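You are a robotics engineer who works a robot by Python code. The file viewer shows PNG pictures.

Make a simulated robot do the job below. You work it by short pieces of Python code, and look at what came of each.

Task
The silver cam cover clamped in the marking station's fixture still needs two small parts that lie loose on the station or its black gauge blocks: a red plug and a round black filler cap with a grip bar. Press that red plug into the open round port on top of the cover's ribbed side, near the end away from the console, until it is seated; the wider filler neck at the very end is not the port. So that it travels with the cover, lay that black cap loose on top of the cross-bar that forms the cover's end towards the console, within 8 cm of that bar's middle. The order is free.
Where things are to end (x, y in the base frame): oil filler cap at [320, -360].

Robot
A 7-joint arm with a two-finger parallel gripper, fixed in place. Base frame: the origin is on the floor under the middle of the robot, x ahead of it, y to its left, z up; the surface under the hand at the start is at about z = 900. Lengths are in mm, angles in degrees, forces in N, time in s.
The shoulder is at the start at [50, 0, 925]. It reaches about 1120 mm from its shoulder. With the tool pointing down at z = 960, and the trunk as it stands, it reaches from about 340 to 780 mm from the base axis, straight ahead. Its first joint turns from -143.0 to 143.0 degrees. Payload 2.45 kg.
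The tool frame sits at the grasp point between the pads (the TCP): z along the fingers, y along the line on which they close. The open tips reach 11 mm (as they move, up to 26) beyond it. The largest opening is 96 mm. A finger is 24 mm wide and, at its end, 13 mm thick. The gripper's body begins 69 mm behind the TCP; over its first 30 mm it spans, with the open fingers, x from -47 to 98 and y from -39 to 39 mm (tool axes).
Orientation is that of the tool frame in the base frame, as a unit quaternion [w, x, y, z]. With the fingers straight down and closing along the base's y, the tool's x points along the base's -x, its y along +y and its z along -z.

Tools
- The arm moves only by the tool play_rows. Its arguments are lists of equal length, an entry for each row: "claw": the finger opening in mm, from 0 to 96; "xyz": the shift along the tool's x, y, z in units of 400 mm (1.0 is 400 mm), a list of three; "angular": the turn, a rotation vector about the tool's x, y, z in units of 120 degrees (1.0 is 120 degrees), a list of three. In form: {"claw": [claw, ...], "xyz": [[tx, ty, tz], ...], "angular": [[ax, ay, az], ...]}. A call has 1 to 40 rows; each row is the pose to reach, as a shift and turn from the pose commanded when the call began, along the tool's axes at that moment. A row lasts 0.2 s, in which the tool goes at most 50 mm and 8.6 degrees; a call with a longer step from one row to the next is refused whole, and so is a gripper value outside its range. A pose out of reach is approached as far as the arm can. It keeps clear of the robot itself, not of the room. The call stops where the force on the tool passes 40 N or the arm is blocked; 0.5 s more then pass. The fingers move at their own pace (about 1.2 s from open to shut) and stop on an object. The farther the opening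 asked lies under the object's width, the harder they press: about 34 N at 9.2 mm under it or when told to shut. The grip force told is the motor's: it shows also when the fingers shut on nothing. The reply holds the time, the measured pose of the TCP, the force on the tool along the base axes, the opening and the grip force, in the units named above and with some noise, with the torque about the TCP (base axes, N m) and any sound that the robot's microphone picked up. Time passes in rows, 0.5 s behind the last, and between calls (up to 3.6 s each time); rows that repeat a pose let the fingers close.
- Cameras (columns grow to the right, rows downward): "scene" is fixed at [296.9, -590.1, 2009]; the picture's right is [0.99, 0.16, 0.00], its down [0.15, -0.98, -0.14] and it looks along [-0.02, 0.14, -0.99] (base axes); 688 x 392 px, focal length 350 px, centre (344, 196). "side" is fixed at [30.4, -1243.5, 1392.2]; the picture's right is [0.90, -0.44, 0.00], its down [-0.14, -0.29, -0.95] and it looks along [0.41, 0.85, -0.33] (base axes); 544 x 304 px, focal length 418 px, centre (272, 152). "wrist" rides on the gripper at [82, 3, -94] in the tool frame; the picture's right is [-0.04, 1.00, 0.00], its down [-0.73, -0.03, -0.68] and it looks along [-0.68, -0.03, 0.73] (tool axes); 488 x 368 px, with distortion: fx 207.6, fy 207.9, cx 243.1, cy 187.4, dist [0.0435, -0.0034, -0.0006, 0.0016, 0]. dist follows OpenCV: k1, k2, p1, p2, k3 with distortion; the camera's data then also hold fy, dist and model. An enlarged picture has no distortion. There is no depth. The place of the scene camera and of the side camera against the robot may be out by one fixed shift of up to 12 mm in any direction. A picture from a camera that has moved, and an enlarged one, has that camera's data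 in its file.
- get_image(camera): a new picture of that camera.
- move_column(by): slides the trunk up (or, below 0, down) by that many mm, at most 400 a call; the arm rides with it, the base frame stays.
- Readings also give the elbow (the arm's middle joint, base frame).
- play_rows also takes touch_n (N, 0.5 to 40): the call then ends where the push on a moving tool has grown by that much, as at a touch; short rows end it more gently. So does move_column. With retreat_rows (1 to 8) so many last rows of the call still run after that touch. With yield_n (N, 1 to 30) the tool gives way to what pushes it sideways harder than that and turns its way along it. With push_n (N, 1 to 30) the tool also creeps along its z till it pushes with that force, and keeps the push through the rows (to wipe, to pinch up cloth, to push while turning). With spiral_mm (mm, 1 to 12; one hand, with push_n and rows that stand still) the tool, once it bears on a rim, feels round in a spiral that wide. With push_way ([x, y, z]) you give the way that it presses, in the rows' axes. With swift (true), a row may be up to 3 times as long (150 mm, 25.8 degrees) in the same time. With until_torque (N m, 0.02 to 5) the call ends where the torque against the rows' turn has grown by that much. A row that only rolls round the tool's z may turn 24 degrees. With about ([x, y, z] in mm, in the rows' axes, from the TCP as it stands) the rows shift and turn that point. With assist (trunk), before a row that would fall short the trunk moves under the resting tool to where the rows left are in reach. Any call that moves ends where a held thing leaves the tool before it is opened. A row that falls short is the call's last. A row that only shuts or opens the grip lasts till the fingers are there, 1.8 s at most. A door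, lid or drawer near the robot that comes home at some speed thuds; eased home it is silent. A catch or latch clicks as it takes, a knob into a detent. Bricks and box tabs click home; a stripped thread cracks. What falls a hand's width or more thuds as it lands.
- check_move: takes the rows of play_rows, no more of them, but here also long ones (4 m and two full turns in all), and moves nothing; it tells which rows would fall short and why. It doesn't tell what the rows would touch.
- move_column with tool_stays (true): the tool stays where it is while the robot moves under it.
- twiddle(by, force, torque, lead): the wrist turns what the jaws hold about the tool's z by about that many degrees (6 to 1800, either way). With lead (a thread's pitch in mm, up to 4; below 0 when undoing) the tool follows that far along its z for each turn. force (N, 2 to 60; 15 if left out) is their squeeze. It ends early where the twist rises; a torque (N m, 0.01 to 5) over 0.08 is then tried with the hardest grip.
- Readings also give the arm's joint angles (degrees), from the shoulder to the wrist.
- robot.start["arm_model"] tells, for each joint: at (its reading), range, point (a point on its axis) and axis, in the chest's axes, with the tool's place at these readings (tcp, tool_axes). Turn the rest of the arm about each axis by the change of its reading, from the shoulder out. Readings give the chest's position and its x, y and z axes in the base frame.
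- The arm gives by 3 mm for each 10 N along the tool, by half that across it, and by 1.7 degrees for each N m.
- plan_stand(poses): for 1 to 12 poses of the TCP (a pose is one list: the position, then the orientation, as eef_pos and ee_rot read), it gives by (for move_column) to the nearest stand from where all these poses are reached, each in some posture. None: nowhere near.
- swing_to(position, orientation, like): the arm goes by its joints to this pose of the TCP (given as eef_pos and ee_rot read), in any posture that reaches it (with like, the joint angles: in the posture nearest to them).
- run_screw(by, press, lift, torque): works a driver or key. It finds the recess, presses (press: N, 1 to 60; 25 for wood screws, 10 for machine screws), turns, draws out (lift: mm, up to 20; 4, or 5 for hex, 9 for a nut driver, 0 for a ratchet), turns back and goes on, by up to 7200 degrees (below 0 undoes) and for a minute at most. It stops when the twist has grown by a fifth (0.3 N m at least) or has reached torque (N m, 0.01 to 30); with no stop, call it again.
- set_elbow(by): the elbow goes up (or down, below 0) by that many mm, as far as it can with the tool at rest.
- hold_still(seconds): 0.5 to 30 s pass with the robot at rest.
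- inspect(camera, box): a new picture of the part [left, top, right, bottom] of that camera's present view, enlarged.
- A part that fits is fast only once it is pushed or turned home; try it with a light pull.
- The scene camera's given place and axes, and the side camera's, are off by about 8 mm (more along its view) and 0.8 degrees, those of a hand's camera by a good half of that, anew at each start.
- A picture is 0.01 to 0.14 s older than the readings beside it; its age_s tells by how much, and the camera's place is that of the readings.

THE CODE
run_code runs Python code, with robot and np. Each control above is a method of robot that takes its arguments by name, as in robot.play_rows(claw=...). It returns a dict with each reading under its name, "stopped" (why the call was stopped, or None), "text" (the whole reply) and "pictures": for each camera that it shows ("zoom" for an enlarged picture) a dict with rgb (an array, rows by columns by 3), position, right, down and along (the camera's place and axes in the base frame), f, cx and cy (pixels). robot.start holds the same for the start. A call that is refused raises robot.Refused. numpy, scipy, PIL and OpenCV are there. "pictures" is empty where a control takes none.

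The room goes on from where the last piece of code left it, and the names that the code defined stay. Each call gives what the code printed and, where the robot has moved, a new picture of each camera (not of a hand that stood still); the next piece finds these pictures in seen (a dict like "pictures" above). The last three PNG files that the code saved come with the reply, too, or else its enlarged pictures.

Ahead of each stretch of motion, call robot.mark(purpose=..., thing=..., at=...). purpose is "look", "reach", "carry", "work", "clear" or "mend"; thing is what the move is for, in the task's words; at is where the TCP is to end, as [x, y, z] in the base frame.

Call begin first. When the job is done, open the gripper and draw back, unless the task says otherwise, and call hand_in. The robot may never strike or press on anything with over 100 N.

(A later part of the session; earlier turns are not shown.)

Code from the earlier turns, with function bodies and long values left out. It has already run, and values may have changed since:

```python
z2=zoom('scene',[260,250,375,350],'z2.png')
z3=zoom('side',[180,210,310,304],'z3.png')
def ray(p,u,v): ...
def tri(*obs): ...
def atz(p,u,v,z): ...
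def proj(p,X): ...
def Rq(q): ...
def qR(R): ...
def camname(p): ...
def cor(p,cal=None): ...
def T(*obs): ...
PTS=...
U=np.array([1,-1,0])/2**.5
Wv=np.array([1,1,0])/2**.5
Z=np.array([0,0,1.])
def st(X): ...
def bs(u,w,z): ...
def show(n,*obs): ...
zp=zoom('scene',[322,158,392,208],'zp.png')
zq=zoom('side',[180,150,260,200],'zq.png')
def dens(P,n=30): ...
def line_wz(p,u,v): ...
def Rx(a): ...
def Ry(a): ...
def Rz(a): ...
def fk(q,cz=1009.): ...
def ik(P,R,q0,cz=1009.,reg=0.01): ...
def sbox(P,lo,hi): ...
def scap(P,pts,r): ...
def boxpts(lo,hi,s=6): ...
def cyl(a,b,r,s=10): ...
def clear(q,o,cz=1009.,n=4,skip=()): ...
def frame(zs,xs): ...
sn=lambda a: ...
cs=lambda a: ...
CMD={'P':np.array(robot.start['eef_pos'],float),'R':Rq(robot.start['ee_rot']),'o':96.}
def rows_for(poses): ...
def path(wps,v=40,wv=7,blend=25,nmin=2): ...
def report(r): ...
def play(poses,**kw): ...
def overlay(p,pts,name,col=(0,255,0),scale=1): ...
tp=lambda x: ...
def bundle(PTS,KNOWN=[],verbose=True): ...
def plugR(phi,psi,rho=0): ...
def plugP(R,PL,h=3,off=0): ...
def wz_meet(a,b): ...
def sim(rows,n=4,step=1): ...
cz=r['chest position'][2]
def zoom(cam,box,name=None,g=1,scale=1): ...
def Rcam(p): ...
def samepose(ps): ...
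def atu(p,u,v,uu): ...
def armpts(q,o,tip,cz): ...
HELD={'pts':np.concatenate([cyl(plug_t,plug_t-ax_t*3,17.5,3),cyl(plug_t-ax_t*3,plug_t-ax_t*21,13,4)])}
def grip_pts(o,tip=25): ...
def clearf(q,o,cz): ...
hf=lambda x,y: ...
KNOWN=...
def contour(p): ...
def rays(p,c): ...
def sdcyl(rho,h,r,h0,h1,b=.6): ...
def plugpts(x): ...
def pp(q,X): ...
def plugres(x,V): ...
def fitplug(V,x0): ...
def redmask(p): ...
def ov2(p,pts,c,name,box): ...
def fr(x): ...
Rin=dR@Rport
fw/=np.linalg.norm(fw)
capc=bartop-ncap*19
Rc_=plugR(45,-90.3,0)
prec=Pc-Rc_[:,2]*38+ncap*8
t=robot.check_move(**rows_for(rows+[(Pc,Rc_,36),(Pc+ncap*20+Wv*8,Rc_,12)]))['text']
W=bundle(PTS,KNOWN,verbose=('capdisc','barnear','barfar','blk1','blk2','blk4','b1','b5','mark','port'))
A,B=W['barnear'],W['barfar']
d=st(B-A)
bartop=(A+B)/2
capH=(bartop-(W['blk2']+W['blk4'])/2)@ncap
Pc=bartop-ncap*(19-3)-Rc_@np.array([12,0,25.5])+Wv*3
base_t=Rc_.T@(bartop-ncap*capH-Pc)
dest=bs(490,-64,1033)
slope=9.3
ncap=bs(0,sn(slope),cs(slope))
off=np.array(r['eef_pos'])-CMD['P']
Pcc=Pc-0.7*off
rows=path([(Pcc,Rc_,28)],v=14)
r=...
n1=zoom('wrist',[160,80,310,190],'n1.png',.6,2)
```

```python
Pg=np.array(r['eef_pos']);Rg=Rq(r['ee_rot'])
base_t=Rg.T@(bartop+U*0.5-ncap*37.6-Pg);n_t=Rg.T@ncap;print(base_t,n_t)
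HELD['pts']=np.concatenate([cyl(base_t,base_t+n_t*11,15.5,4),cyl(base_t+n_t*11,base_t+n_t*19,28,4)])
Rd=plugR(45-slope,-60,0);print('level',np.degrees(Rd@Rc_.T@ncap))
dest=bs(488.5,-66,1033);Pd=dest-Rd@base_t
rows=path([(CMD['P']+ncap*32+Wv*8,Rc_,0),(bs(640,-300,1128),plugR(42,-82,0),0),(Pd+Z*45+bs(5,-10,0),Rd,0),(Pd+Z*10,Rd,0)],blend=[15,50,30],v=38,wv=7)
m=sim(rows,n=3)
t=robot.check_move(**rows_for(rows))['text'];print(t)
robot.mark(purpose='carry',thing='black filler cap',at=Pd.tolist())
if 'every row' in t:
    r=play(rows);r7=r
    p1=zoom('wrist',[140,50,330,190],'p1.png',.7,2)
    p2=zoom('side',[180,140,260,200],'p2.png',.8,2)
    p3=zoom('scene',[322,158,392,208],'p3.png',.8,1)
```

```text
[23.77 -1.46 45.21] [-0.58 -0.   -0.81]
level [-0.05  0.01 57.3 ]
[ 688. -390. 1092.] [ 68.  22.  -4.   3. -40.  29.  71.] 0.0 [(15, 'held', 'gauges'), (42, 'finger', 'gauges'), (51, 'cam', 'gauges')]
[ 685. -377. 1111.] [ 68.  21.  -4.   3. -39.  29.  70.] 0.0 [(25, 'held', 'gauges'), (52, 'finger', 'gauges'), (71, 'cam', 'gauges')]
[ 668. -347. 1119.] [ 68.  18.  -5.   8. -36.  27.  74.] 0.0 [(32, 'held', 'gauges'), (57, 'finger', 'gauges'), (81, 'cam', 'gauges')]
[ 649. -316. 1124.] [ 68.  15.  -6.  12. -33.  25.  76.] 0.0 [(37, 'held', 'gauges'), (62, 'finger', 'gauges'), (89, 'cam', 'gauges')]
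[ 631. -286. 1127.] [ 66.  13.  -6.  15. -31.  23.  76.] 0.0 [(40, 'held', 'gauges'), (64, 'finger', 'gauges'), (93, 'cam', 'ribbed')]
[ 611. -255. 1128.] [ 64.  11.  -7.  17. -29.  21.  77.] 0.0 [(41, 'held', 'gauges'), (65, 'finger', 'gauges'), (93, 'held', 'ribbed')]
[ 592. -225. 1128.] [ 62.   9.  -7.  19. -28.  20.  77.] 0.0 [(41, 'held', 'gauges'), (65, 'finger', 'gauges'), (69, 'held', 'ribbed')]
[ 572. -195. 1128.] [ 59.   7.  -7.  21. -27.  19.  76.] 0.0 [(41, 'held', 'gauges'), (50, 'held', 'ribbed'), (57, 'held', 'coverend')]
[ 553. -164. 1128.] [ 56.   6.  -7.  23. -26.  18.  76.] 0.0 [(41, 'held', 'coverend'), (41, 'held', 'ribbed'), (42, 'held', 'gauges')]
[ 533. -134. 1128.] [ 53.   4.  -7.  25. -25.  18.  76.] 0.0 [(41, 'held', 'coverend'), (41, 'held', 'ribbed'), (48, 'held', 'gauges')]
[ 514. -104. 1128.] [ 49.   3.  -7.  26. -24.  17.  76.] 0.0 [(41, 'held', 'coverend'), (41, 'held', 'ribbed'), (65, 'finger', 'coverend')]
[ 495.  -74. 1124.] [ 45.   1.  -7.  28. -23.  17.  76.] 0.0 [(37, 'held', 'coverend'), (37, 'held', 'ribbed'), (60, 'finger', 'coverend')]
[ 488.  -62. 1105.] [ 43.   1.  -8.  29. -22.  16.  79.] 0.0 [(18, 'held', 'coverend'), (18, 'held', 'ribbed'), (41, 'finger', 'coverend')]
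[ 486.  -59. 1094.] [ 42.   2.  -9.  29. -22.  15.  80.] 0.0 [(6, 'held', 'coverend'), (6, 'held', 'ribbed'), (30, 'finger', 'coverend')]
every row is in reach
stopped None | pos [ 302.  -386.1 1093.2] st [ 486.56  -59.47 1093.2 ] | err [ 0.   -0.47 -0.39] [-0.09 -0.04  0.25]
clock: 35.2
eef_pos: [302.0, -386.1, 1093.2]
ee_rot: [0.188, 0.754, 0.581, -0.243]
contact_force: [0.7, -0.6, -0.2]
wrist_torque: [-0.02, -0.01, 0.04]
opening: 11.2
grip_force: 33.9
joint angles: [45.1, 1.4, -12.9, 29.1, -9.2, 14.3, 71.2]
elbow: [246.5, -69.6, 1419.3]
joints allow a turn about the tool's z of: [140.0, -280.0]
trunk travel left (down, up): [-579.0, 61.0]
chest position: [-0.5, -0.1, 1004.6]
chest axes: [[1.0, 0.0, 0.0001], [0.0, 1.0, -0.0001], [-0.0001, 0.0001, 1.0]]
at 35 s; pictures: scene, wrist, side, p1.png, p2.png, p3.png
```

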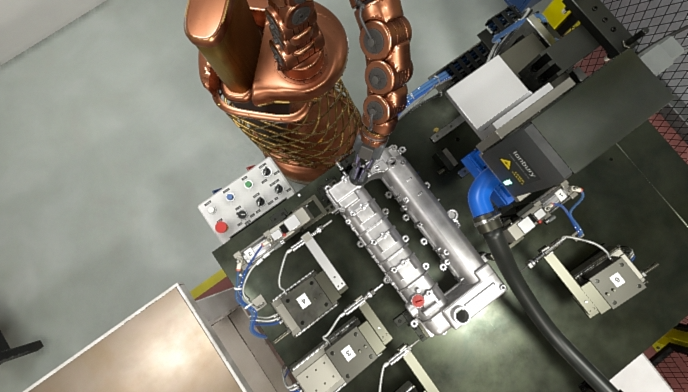

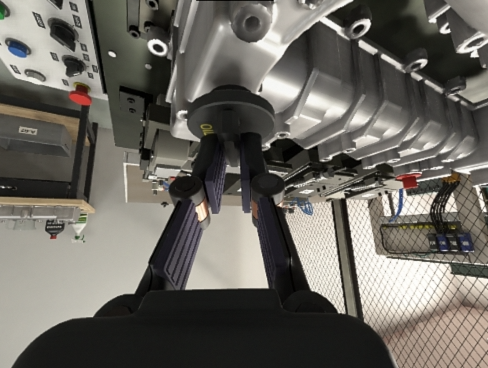

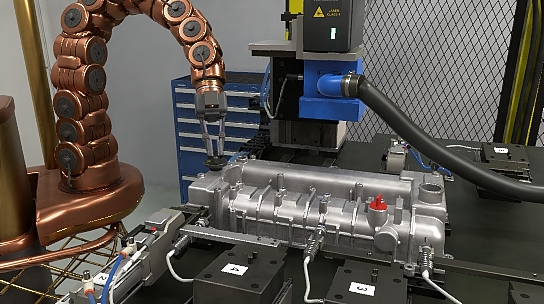

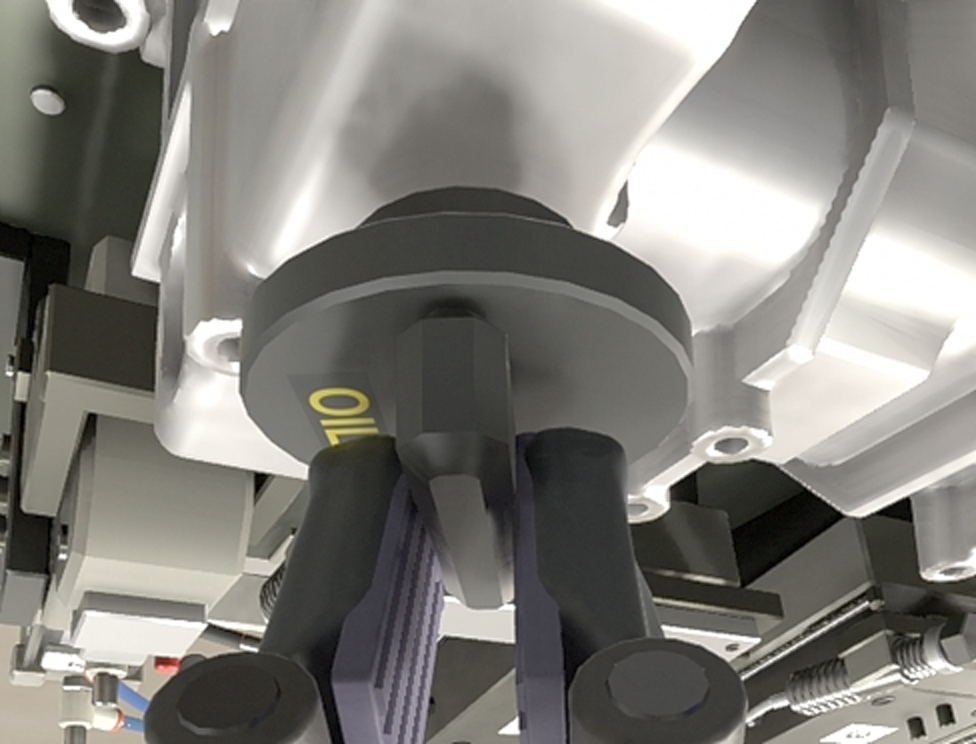

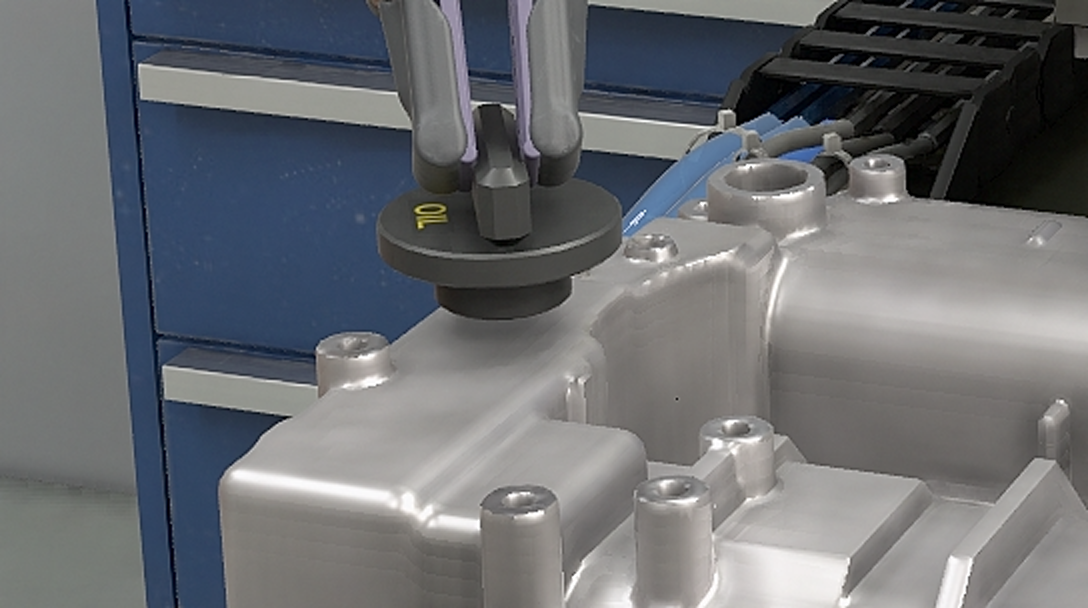

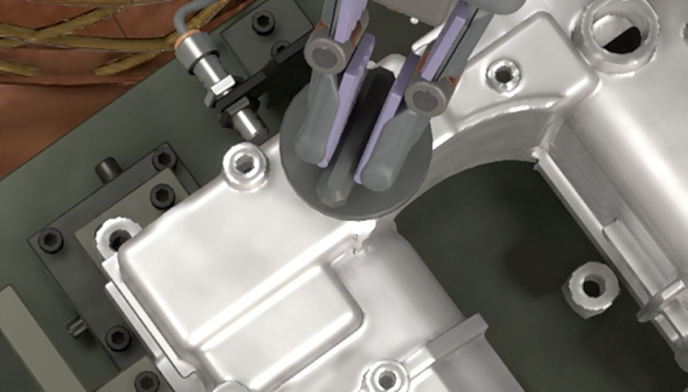

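```python
print(st(atz(cor(p3),356,143,1061.5)))
rows=[(CMD['P']-Z*h-U*min(h,4)*.2,Rd,0) for h in (2,4.5,6.5,8,9,10,11,12,13,14,15)]
r=play(rows,touch_n=2.5)
p2=zoom('side',[190,145,250,185],'p2.png',.7,2)
p1=zoom('wrist',[140,50,330,190],'p1.png',.7,2)
```

```text
[ 491.36  -66.09 1061.5 ]
stopped stopped in row 5: the force on the tool changed by as much as was asked; the commanded pose now lies on the row's line, as far along as the tool got | pos [ 302.5 -384.9 1086.2] st [ 486.07  -58.27 1086.2 ] | err [0. 0. 0.] [0. 0. 0.]
clock: 36.8
eef_pos: [302.5, -384.9, 1086.2]
ee_rot: [0.188, 0.754, 0.581, -0.243]
contact_force: [-0.5, -0.5, 1.6]
wrist_torque: [-0.01, 0.01, -0.01]
opening: 11.2
grip_force: 33.8
joint angles: [44.9, 1.5, -13.2, 29.4, -8.9, 13.8, 71.7]
elbow: [249.9, -72.2, 1419.8]
joints allow a turn about the tool's z of: [140.0, -280.0]
trunk travel left (down, up): [-578.0, 62.0]
chest position: [-0.4, -0.2, 1004.5]
chest axes: [[1.0, 0.0, 0.0], [0.0, 1.0, 0.0], [0.0, 0.0, 1.0]]
stopped in row 5: the force on the tool changed by as much as was asked; the commanded pose now lies on the row's line, as far along as the tool got
at 37 s; pictures: scene, wrist, side, p2.png, p1.png
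```

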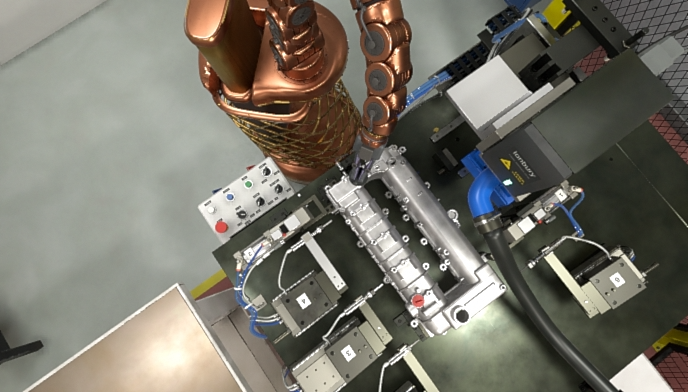

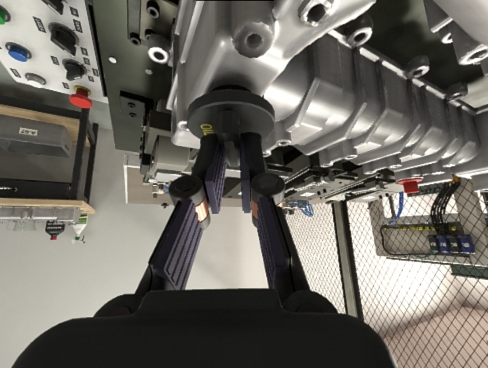

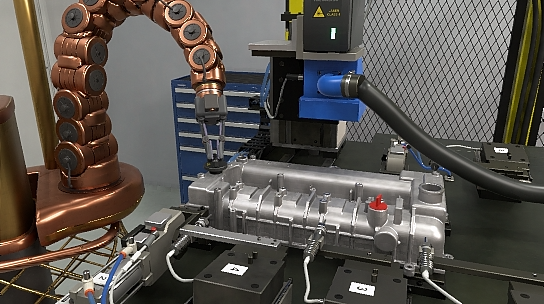

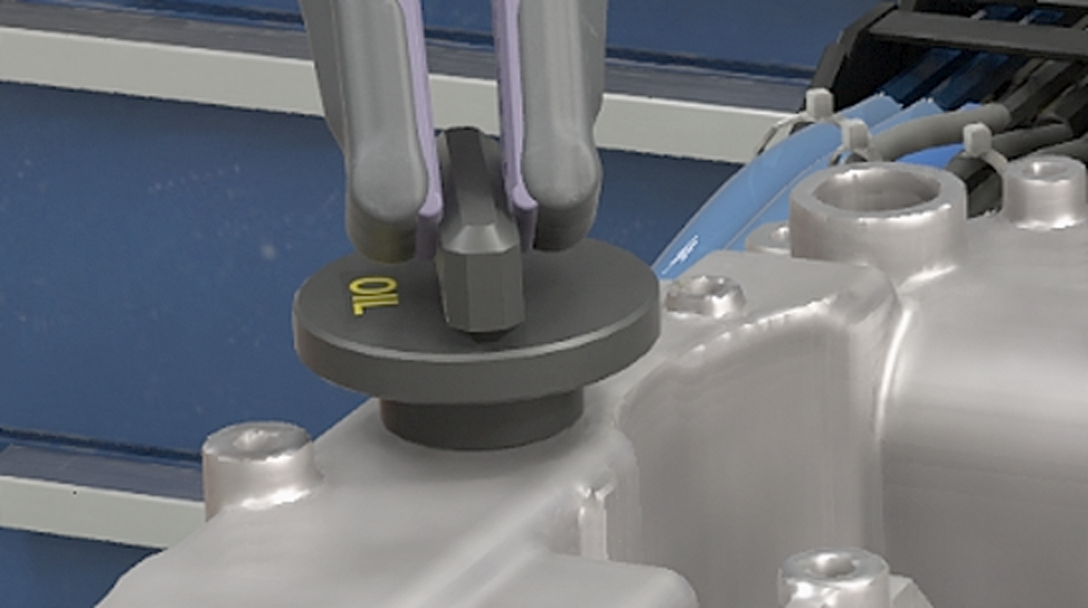

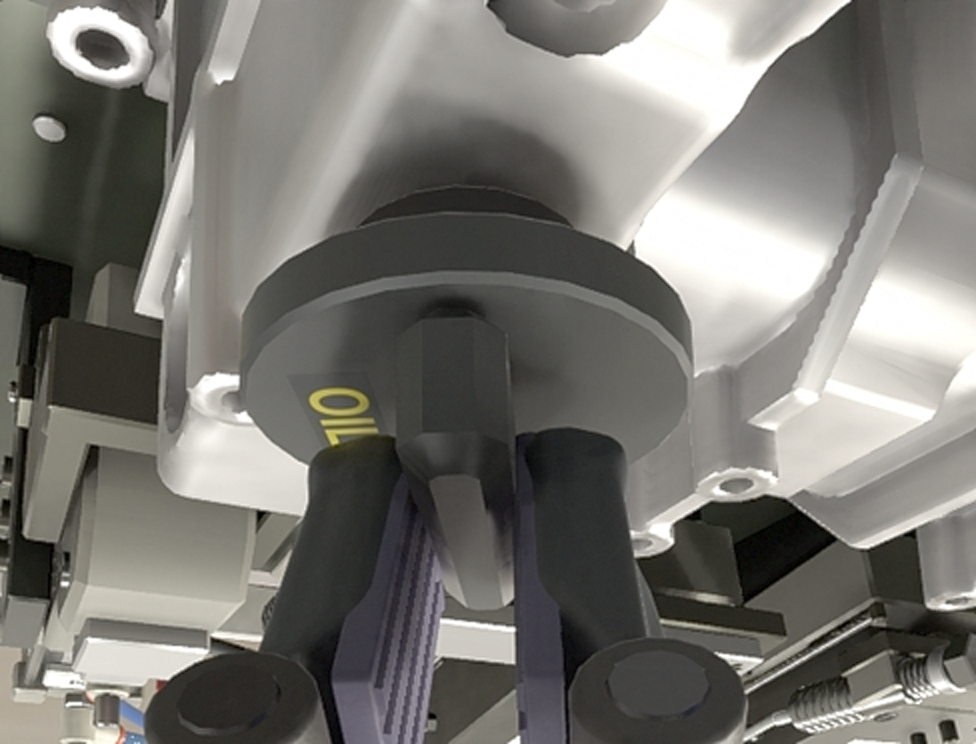

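```python
CMD['R']=Rd.copy()
Pend=CMD['P']+Z*110+bs(-10,20,0)
robot.mark(purpose='clear',thing='black filler cap',at=Pend.tolist())
r=play([(CMD['P'],Rd,34)])
p2b=zoom('side',[190,145,250,185],'p2.png',.7,2)
p3=zoom('scene',[322,158,392,208],'p3.png',.8,1)
HELD['pts']=None
rows=path([(CMD['P']+Z*40+bs(-5,10,0),Rd,50),(Pend,Rd,90)],v=30)
sim(rows,n=2);print(robot.check_move(**rows_for(rows))['text'])
```

```text
stopped None | pos [ 302.6 -385.3 1086.1] st [ 486.42  -58.48 1086.1 ] | err [ 0.1 -0.4 -0.1] [-0.09 -0.04  0.25]
clock: 37.6
eef_pos: [302.6, -385.3, 1086.1]
ee_rot: [0.188, 0.754, 0.581, -0.243]
contact_force: [0.2, -0.8, 0.0]
mean force: [-0.18, 0.07, 0.01]
wrist_torque: [-0.01, 0.01, 0.01]
opening: 33.9
grip_force: 0.1
joint angles: [44.9, 1.5, -13.2, 29.4, -8.9, 13.8, 71.7]
elbow: [251.2, -69.9, 1418.5]
joints allow a turn about the tool's z of: [140.0, -280.0]
trunk travel left (down, up): [-578.0, 62.0]
chest position: [-0.4, -0.2, 1004.6]
chest axes: [[1.0, 0.0, 0.0], [0.0, 1.0, 0.0], [0.0, 0.0, 1.0]]
[ 485.  -56. 1095.] [ 45.   1. -13.  29.  -9.  15.  72.] 0.0 [(31, 'finger', 'coverend'), (31, 'finger', 'ribbed')]
[ 483.  -52. 1113.] [ 45.   1. -13.  29.  -9.  16.  71.] 0.0 [(49, 'finger', 'coverend'), (49, 'finger', 'ribbed')]
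[ 480.  -46. 1141.] [ 45.   0. -12.  27.  -9.  18.  69.] 0.0 [(60, 'h11', 'bracket'), (76, 'l10', 'bracket')]
[ 478.  -42. 1168.] [ 45.   0. -12.  26.  -9.  19.  67.] 0.0 [(62, 'h11', 'bracket'), (82, 'l10', 'bracket')]
[ 477.  -40. 1187.] [ 45.  -0. -12.  25.  -9.  21.  66.] 0.0 [(68, 'h11', 'bracket'), (91, 'flange', 'bracket')]
[ 476.  -38. 1196.] [ 45.  -0. -11.  25. -10.  21.  66.] 0.0 [(72, 'h11', 'bracket'), (92, 'body', 'bracket')]
every row is in reach
at 38 s; pictures: scene, wrist, side, p2.png, p3.png
```

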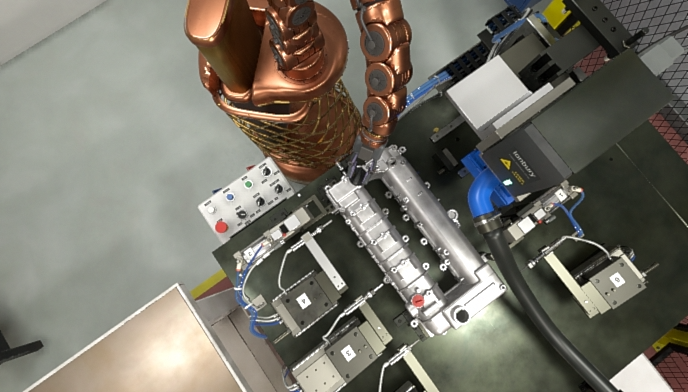

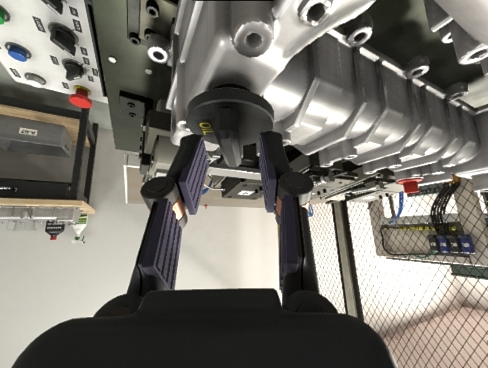

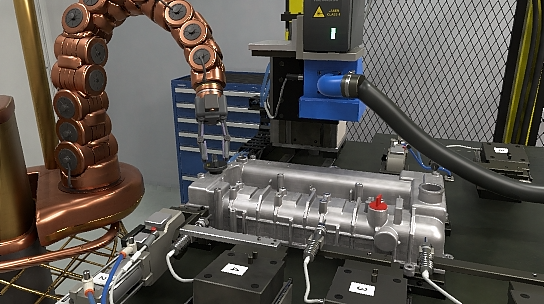

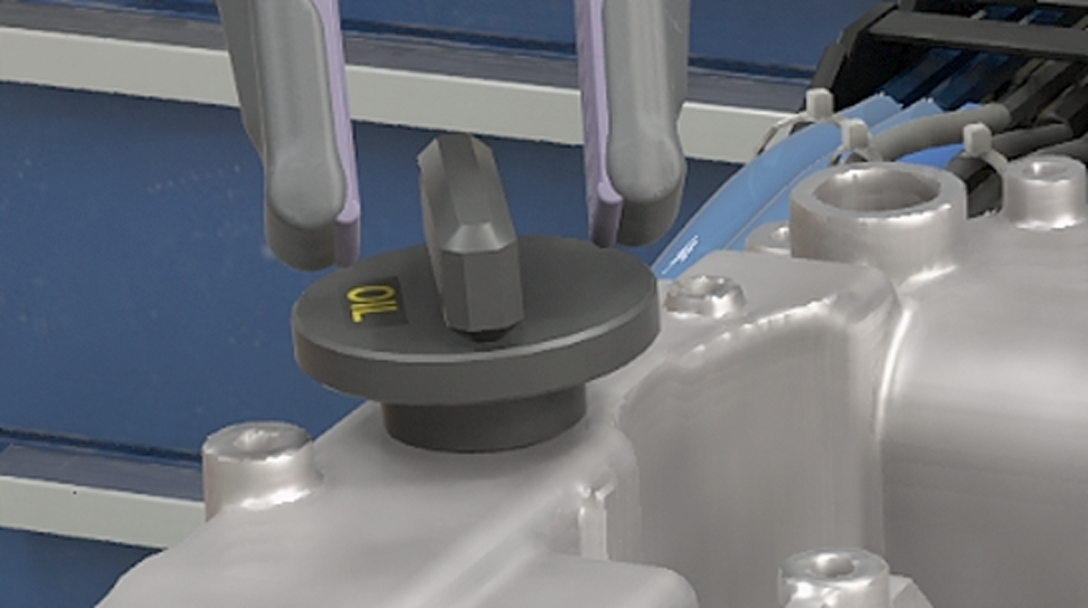

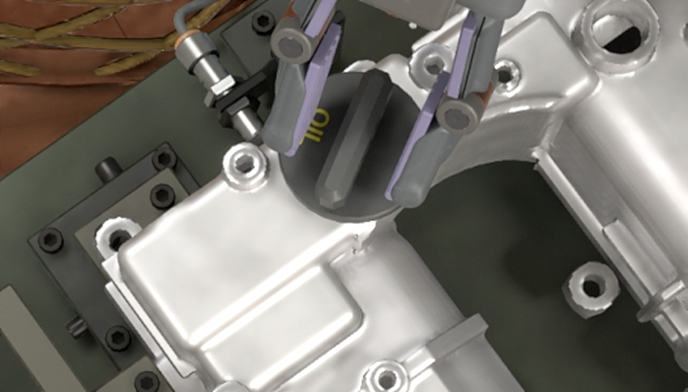

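```python
r=play(rows)
s1=zoom('side',[190,145,250,185],'s1.png',.7,2)
s2=zoom('scene',[322,158,392,208],'s2.png',.8,1)
s3=zoom('scene',[190,130,520,345],'s3.png',.9,2)
```

```text
stopped None | pos [ 308.7 -365.5 1195.5] st [ 476.73  -40.16 1195.5 ] | err [-0.87 -1.81 -0.7 ] [-0.05 -0.1   0.34]
clock: 39.2
eef_pos: [308.7, -365.5, 1195.5]
ee_rot: [0.188, 0.753, 0.581, -0.242]
contact_force: [0.4, -0.4, -0.9]
wrist_torque: [0.01, 0.0, 0.01]
opening: 89.6
grip_force: 0.1
joint angles: [45.1, -0.2, -10.9, 25.0, -10.5, 21.2, 66.1]
elbow: [214.1, -42.7, 1466.1]
joints allow a turn about the tool's z of: [140.0, -270.0]
trunk travel left (down, up): [-578.0, 62.0]
chest position: [-0.4, -0.2, 1004.5]
chest axes: [[1.0, 0.0, 0.0], [0.0, 1.0, 0.0], [0.0, 0.0, 1.0]]
at 39 s; pictures: scene, wrist, side, s1.png, s2.png, s3.png
```

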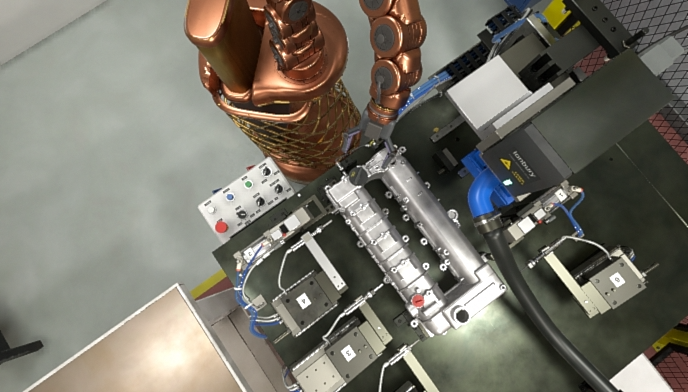

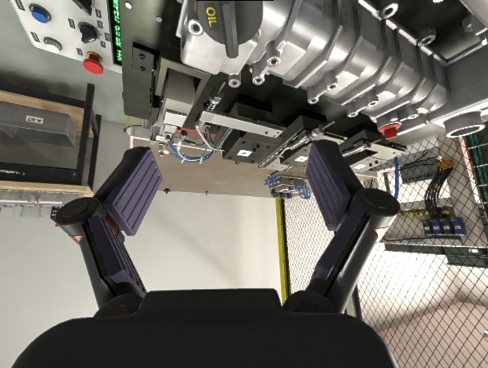

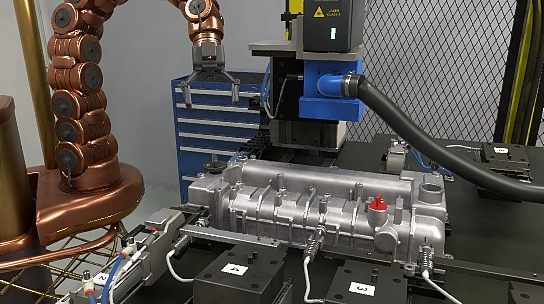

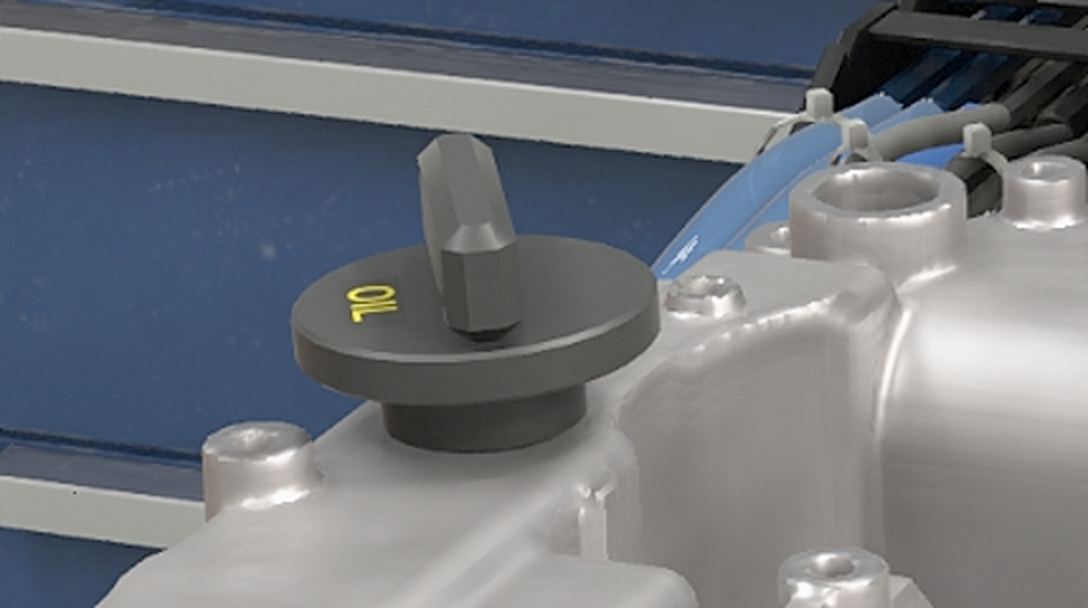

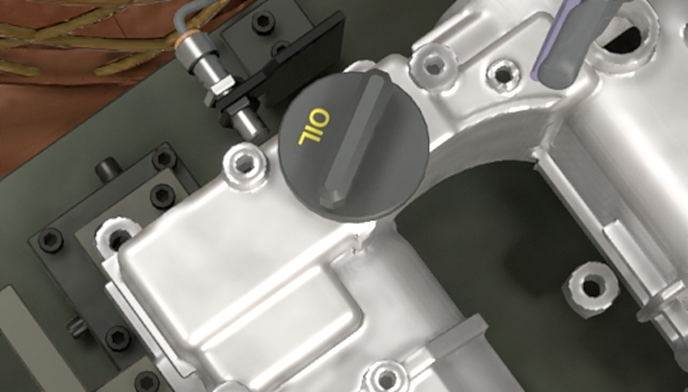

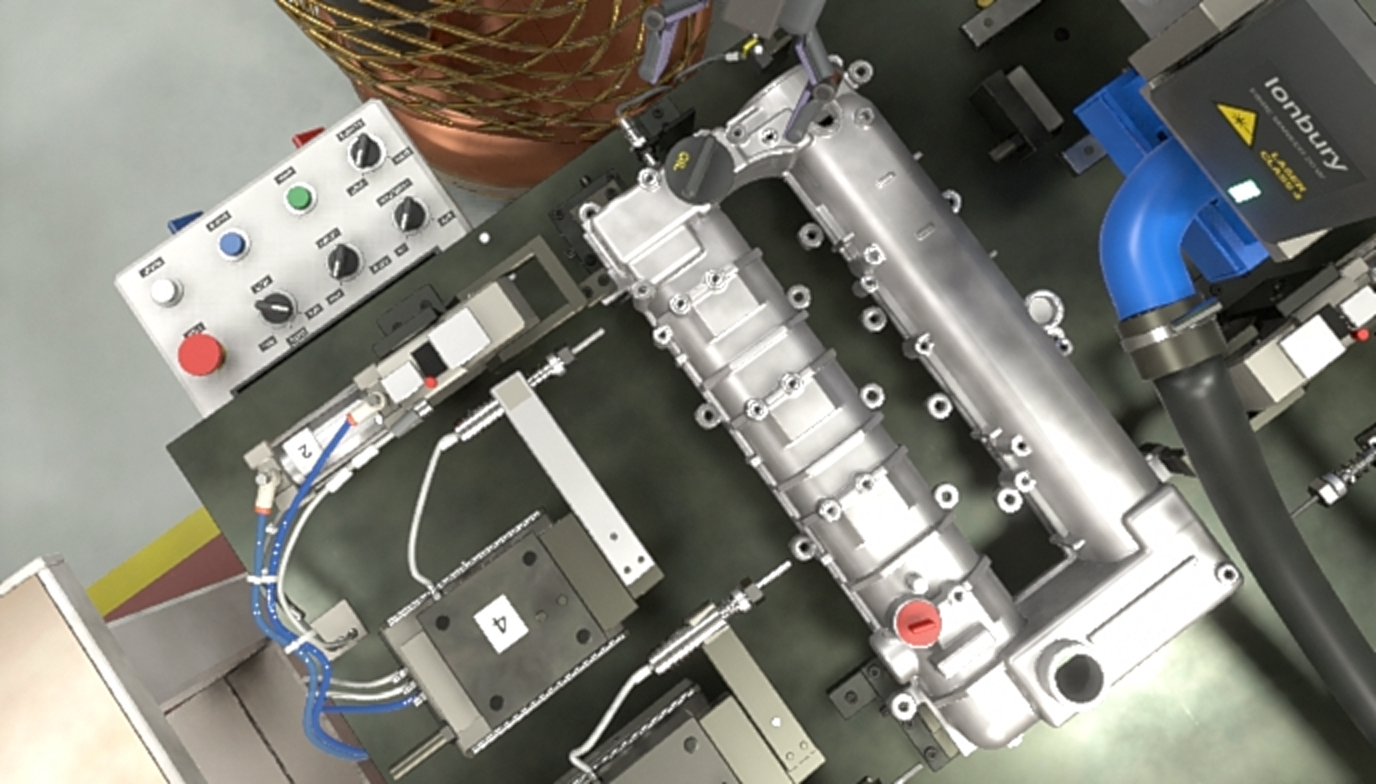

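```python
X=show('cap',(s2,354,146),(s1,*hf(476,297)));print('from target',np.linalg.norm(X[:2]-[320,-360]))
```

```text
cap [ 300.11 -393.5  1052.76] st [ 490.46  -66.04 1052.76] [0.15 0.15]
from target 38.96333859118703
at 39 s; pictures: none, as the robot has not moved
```

Request:
hand_in()

```text
Handed in.
```

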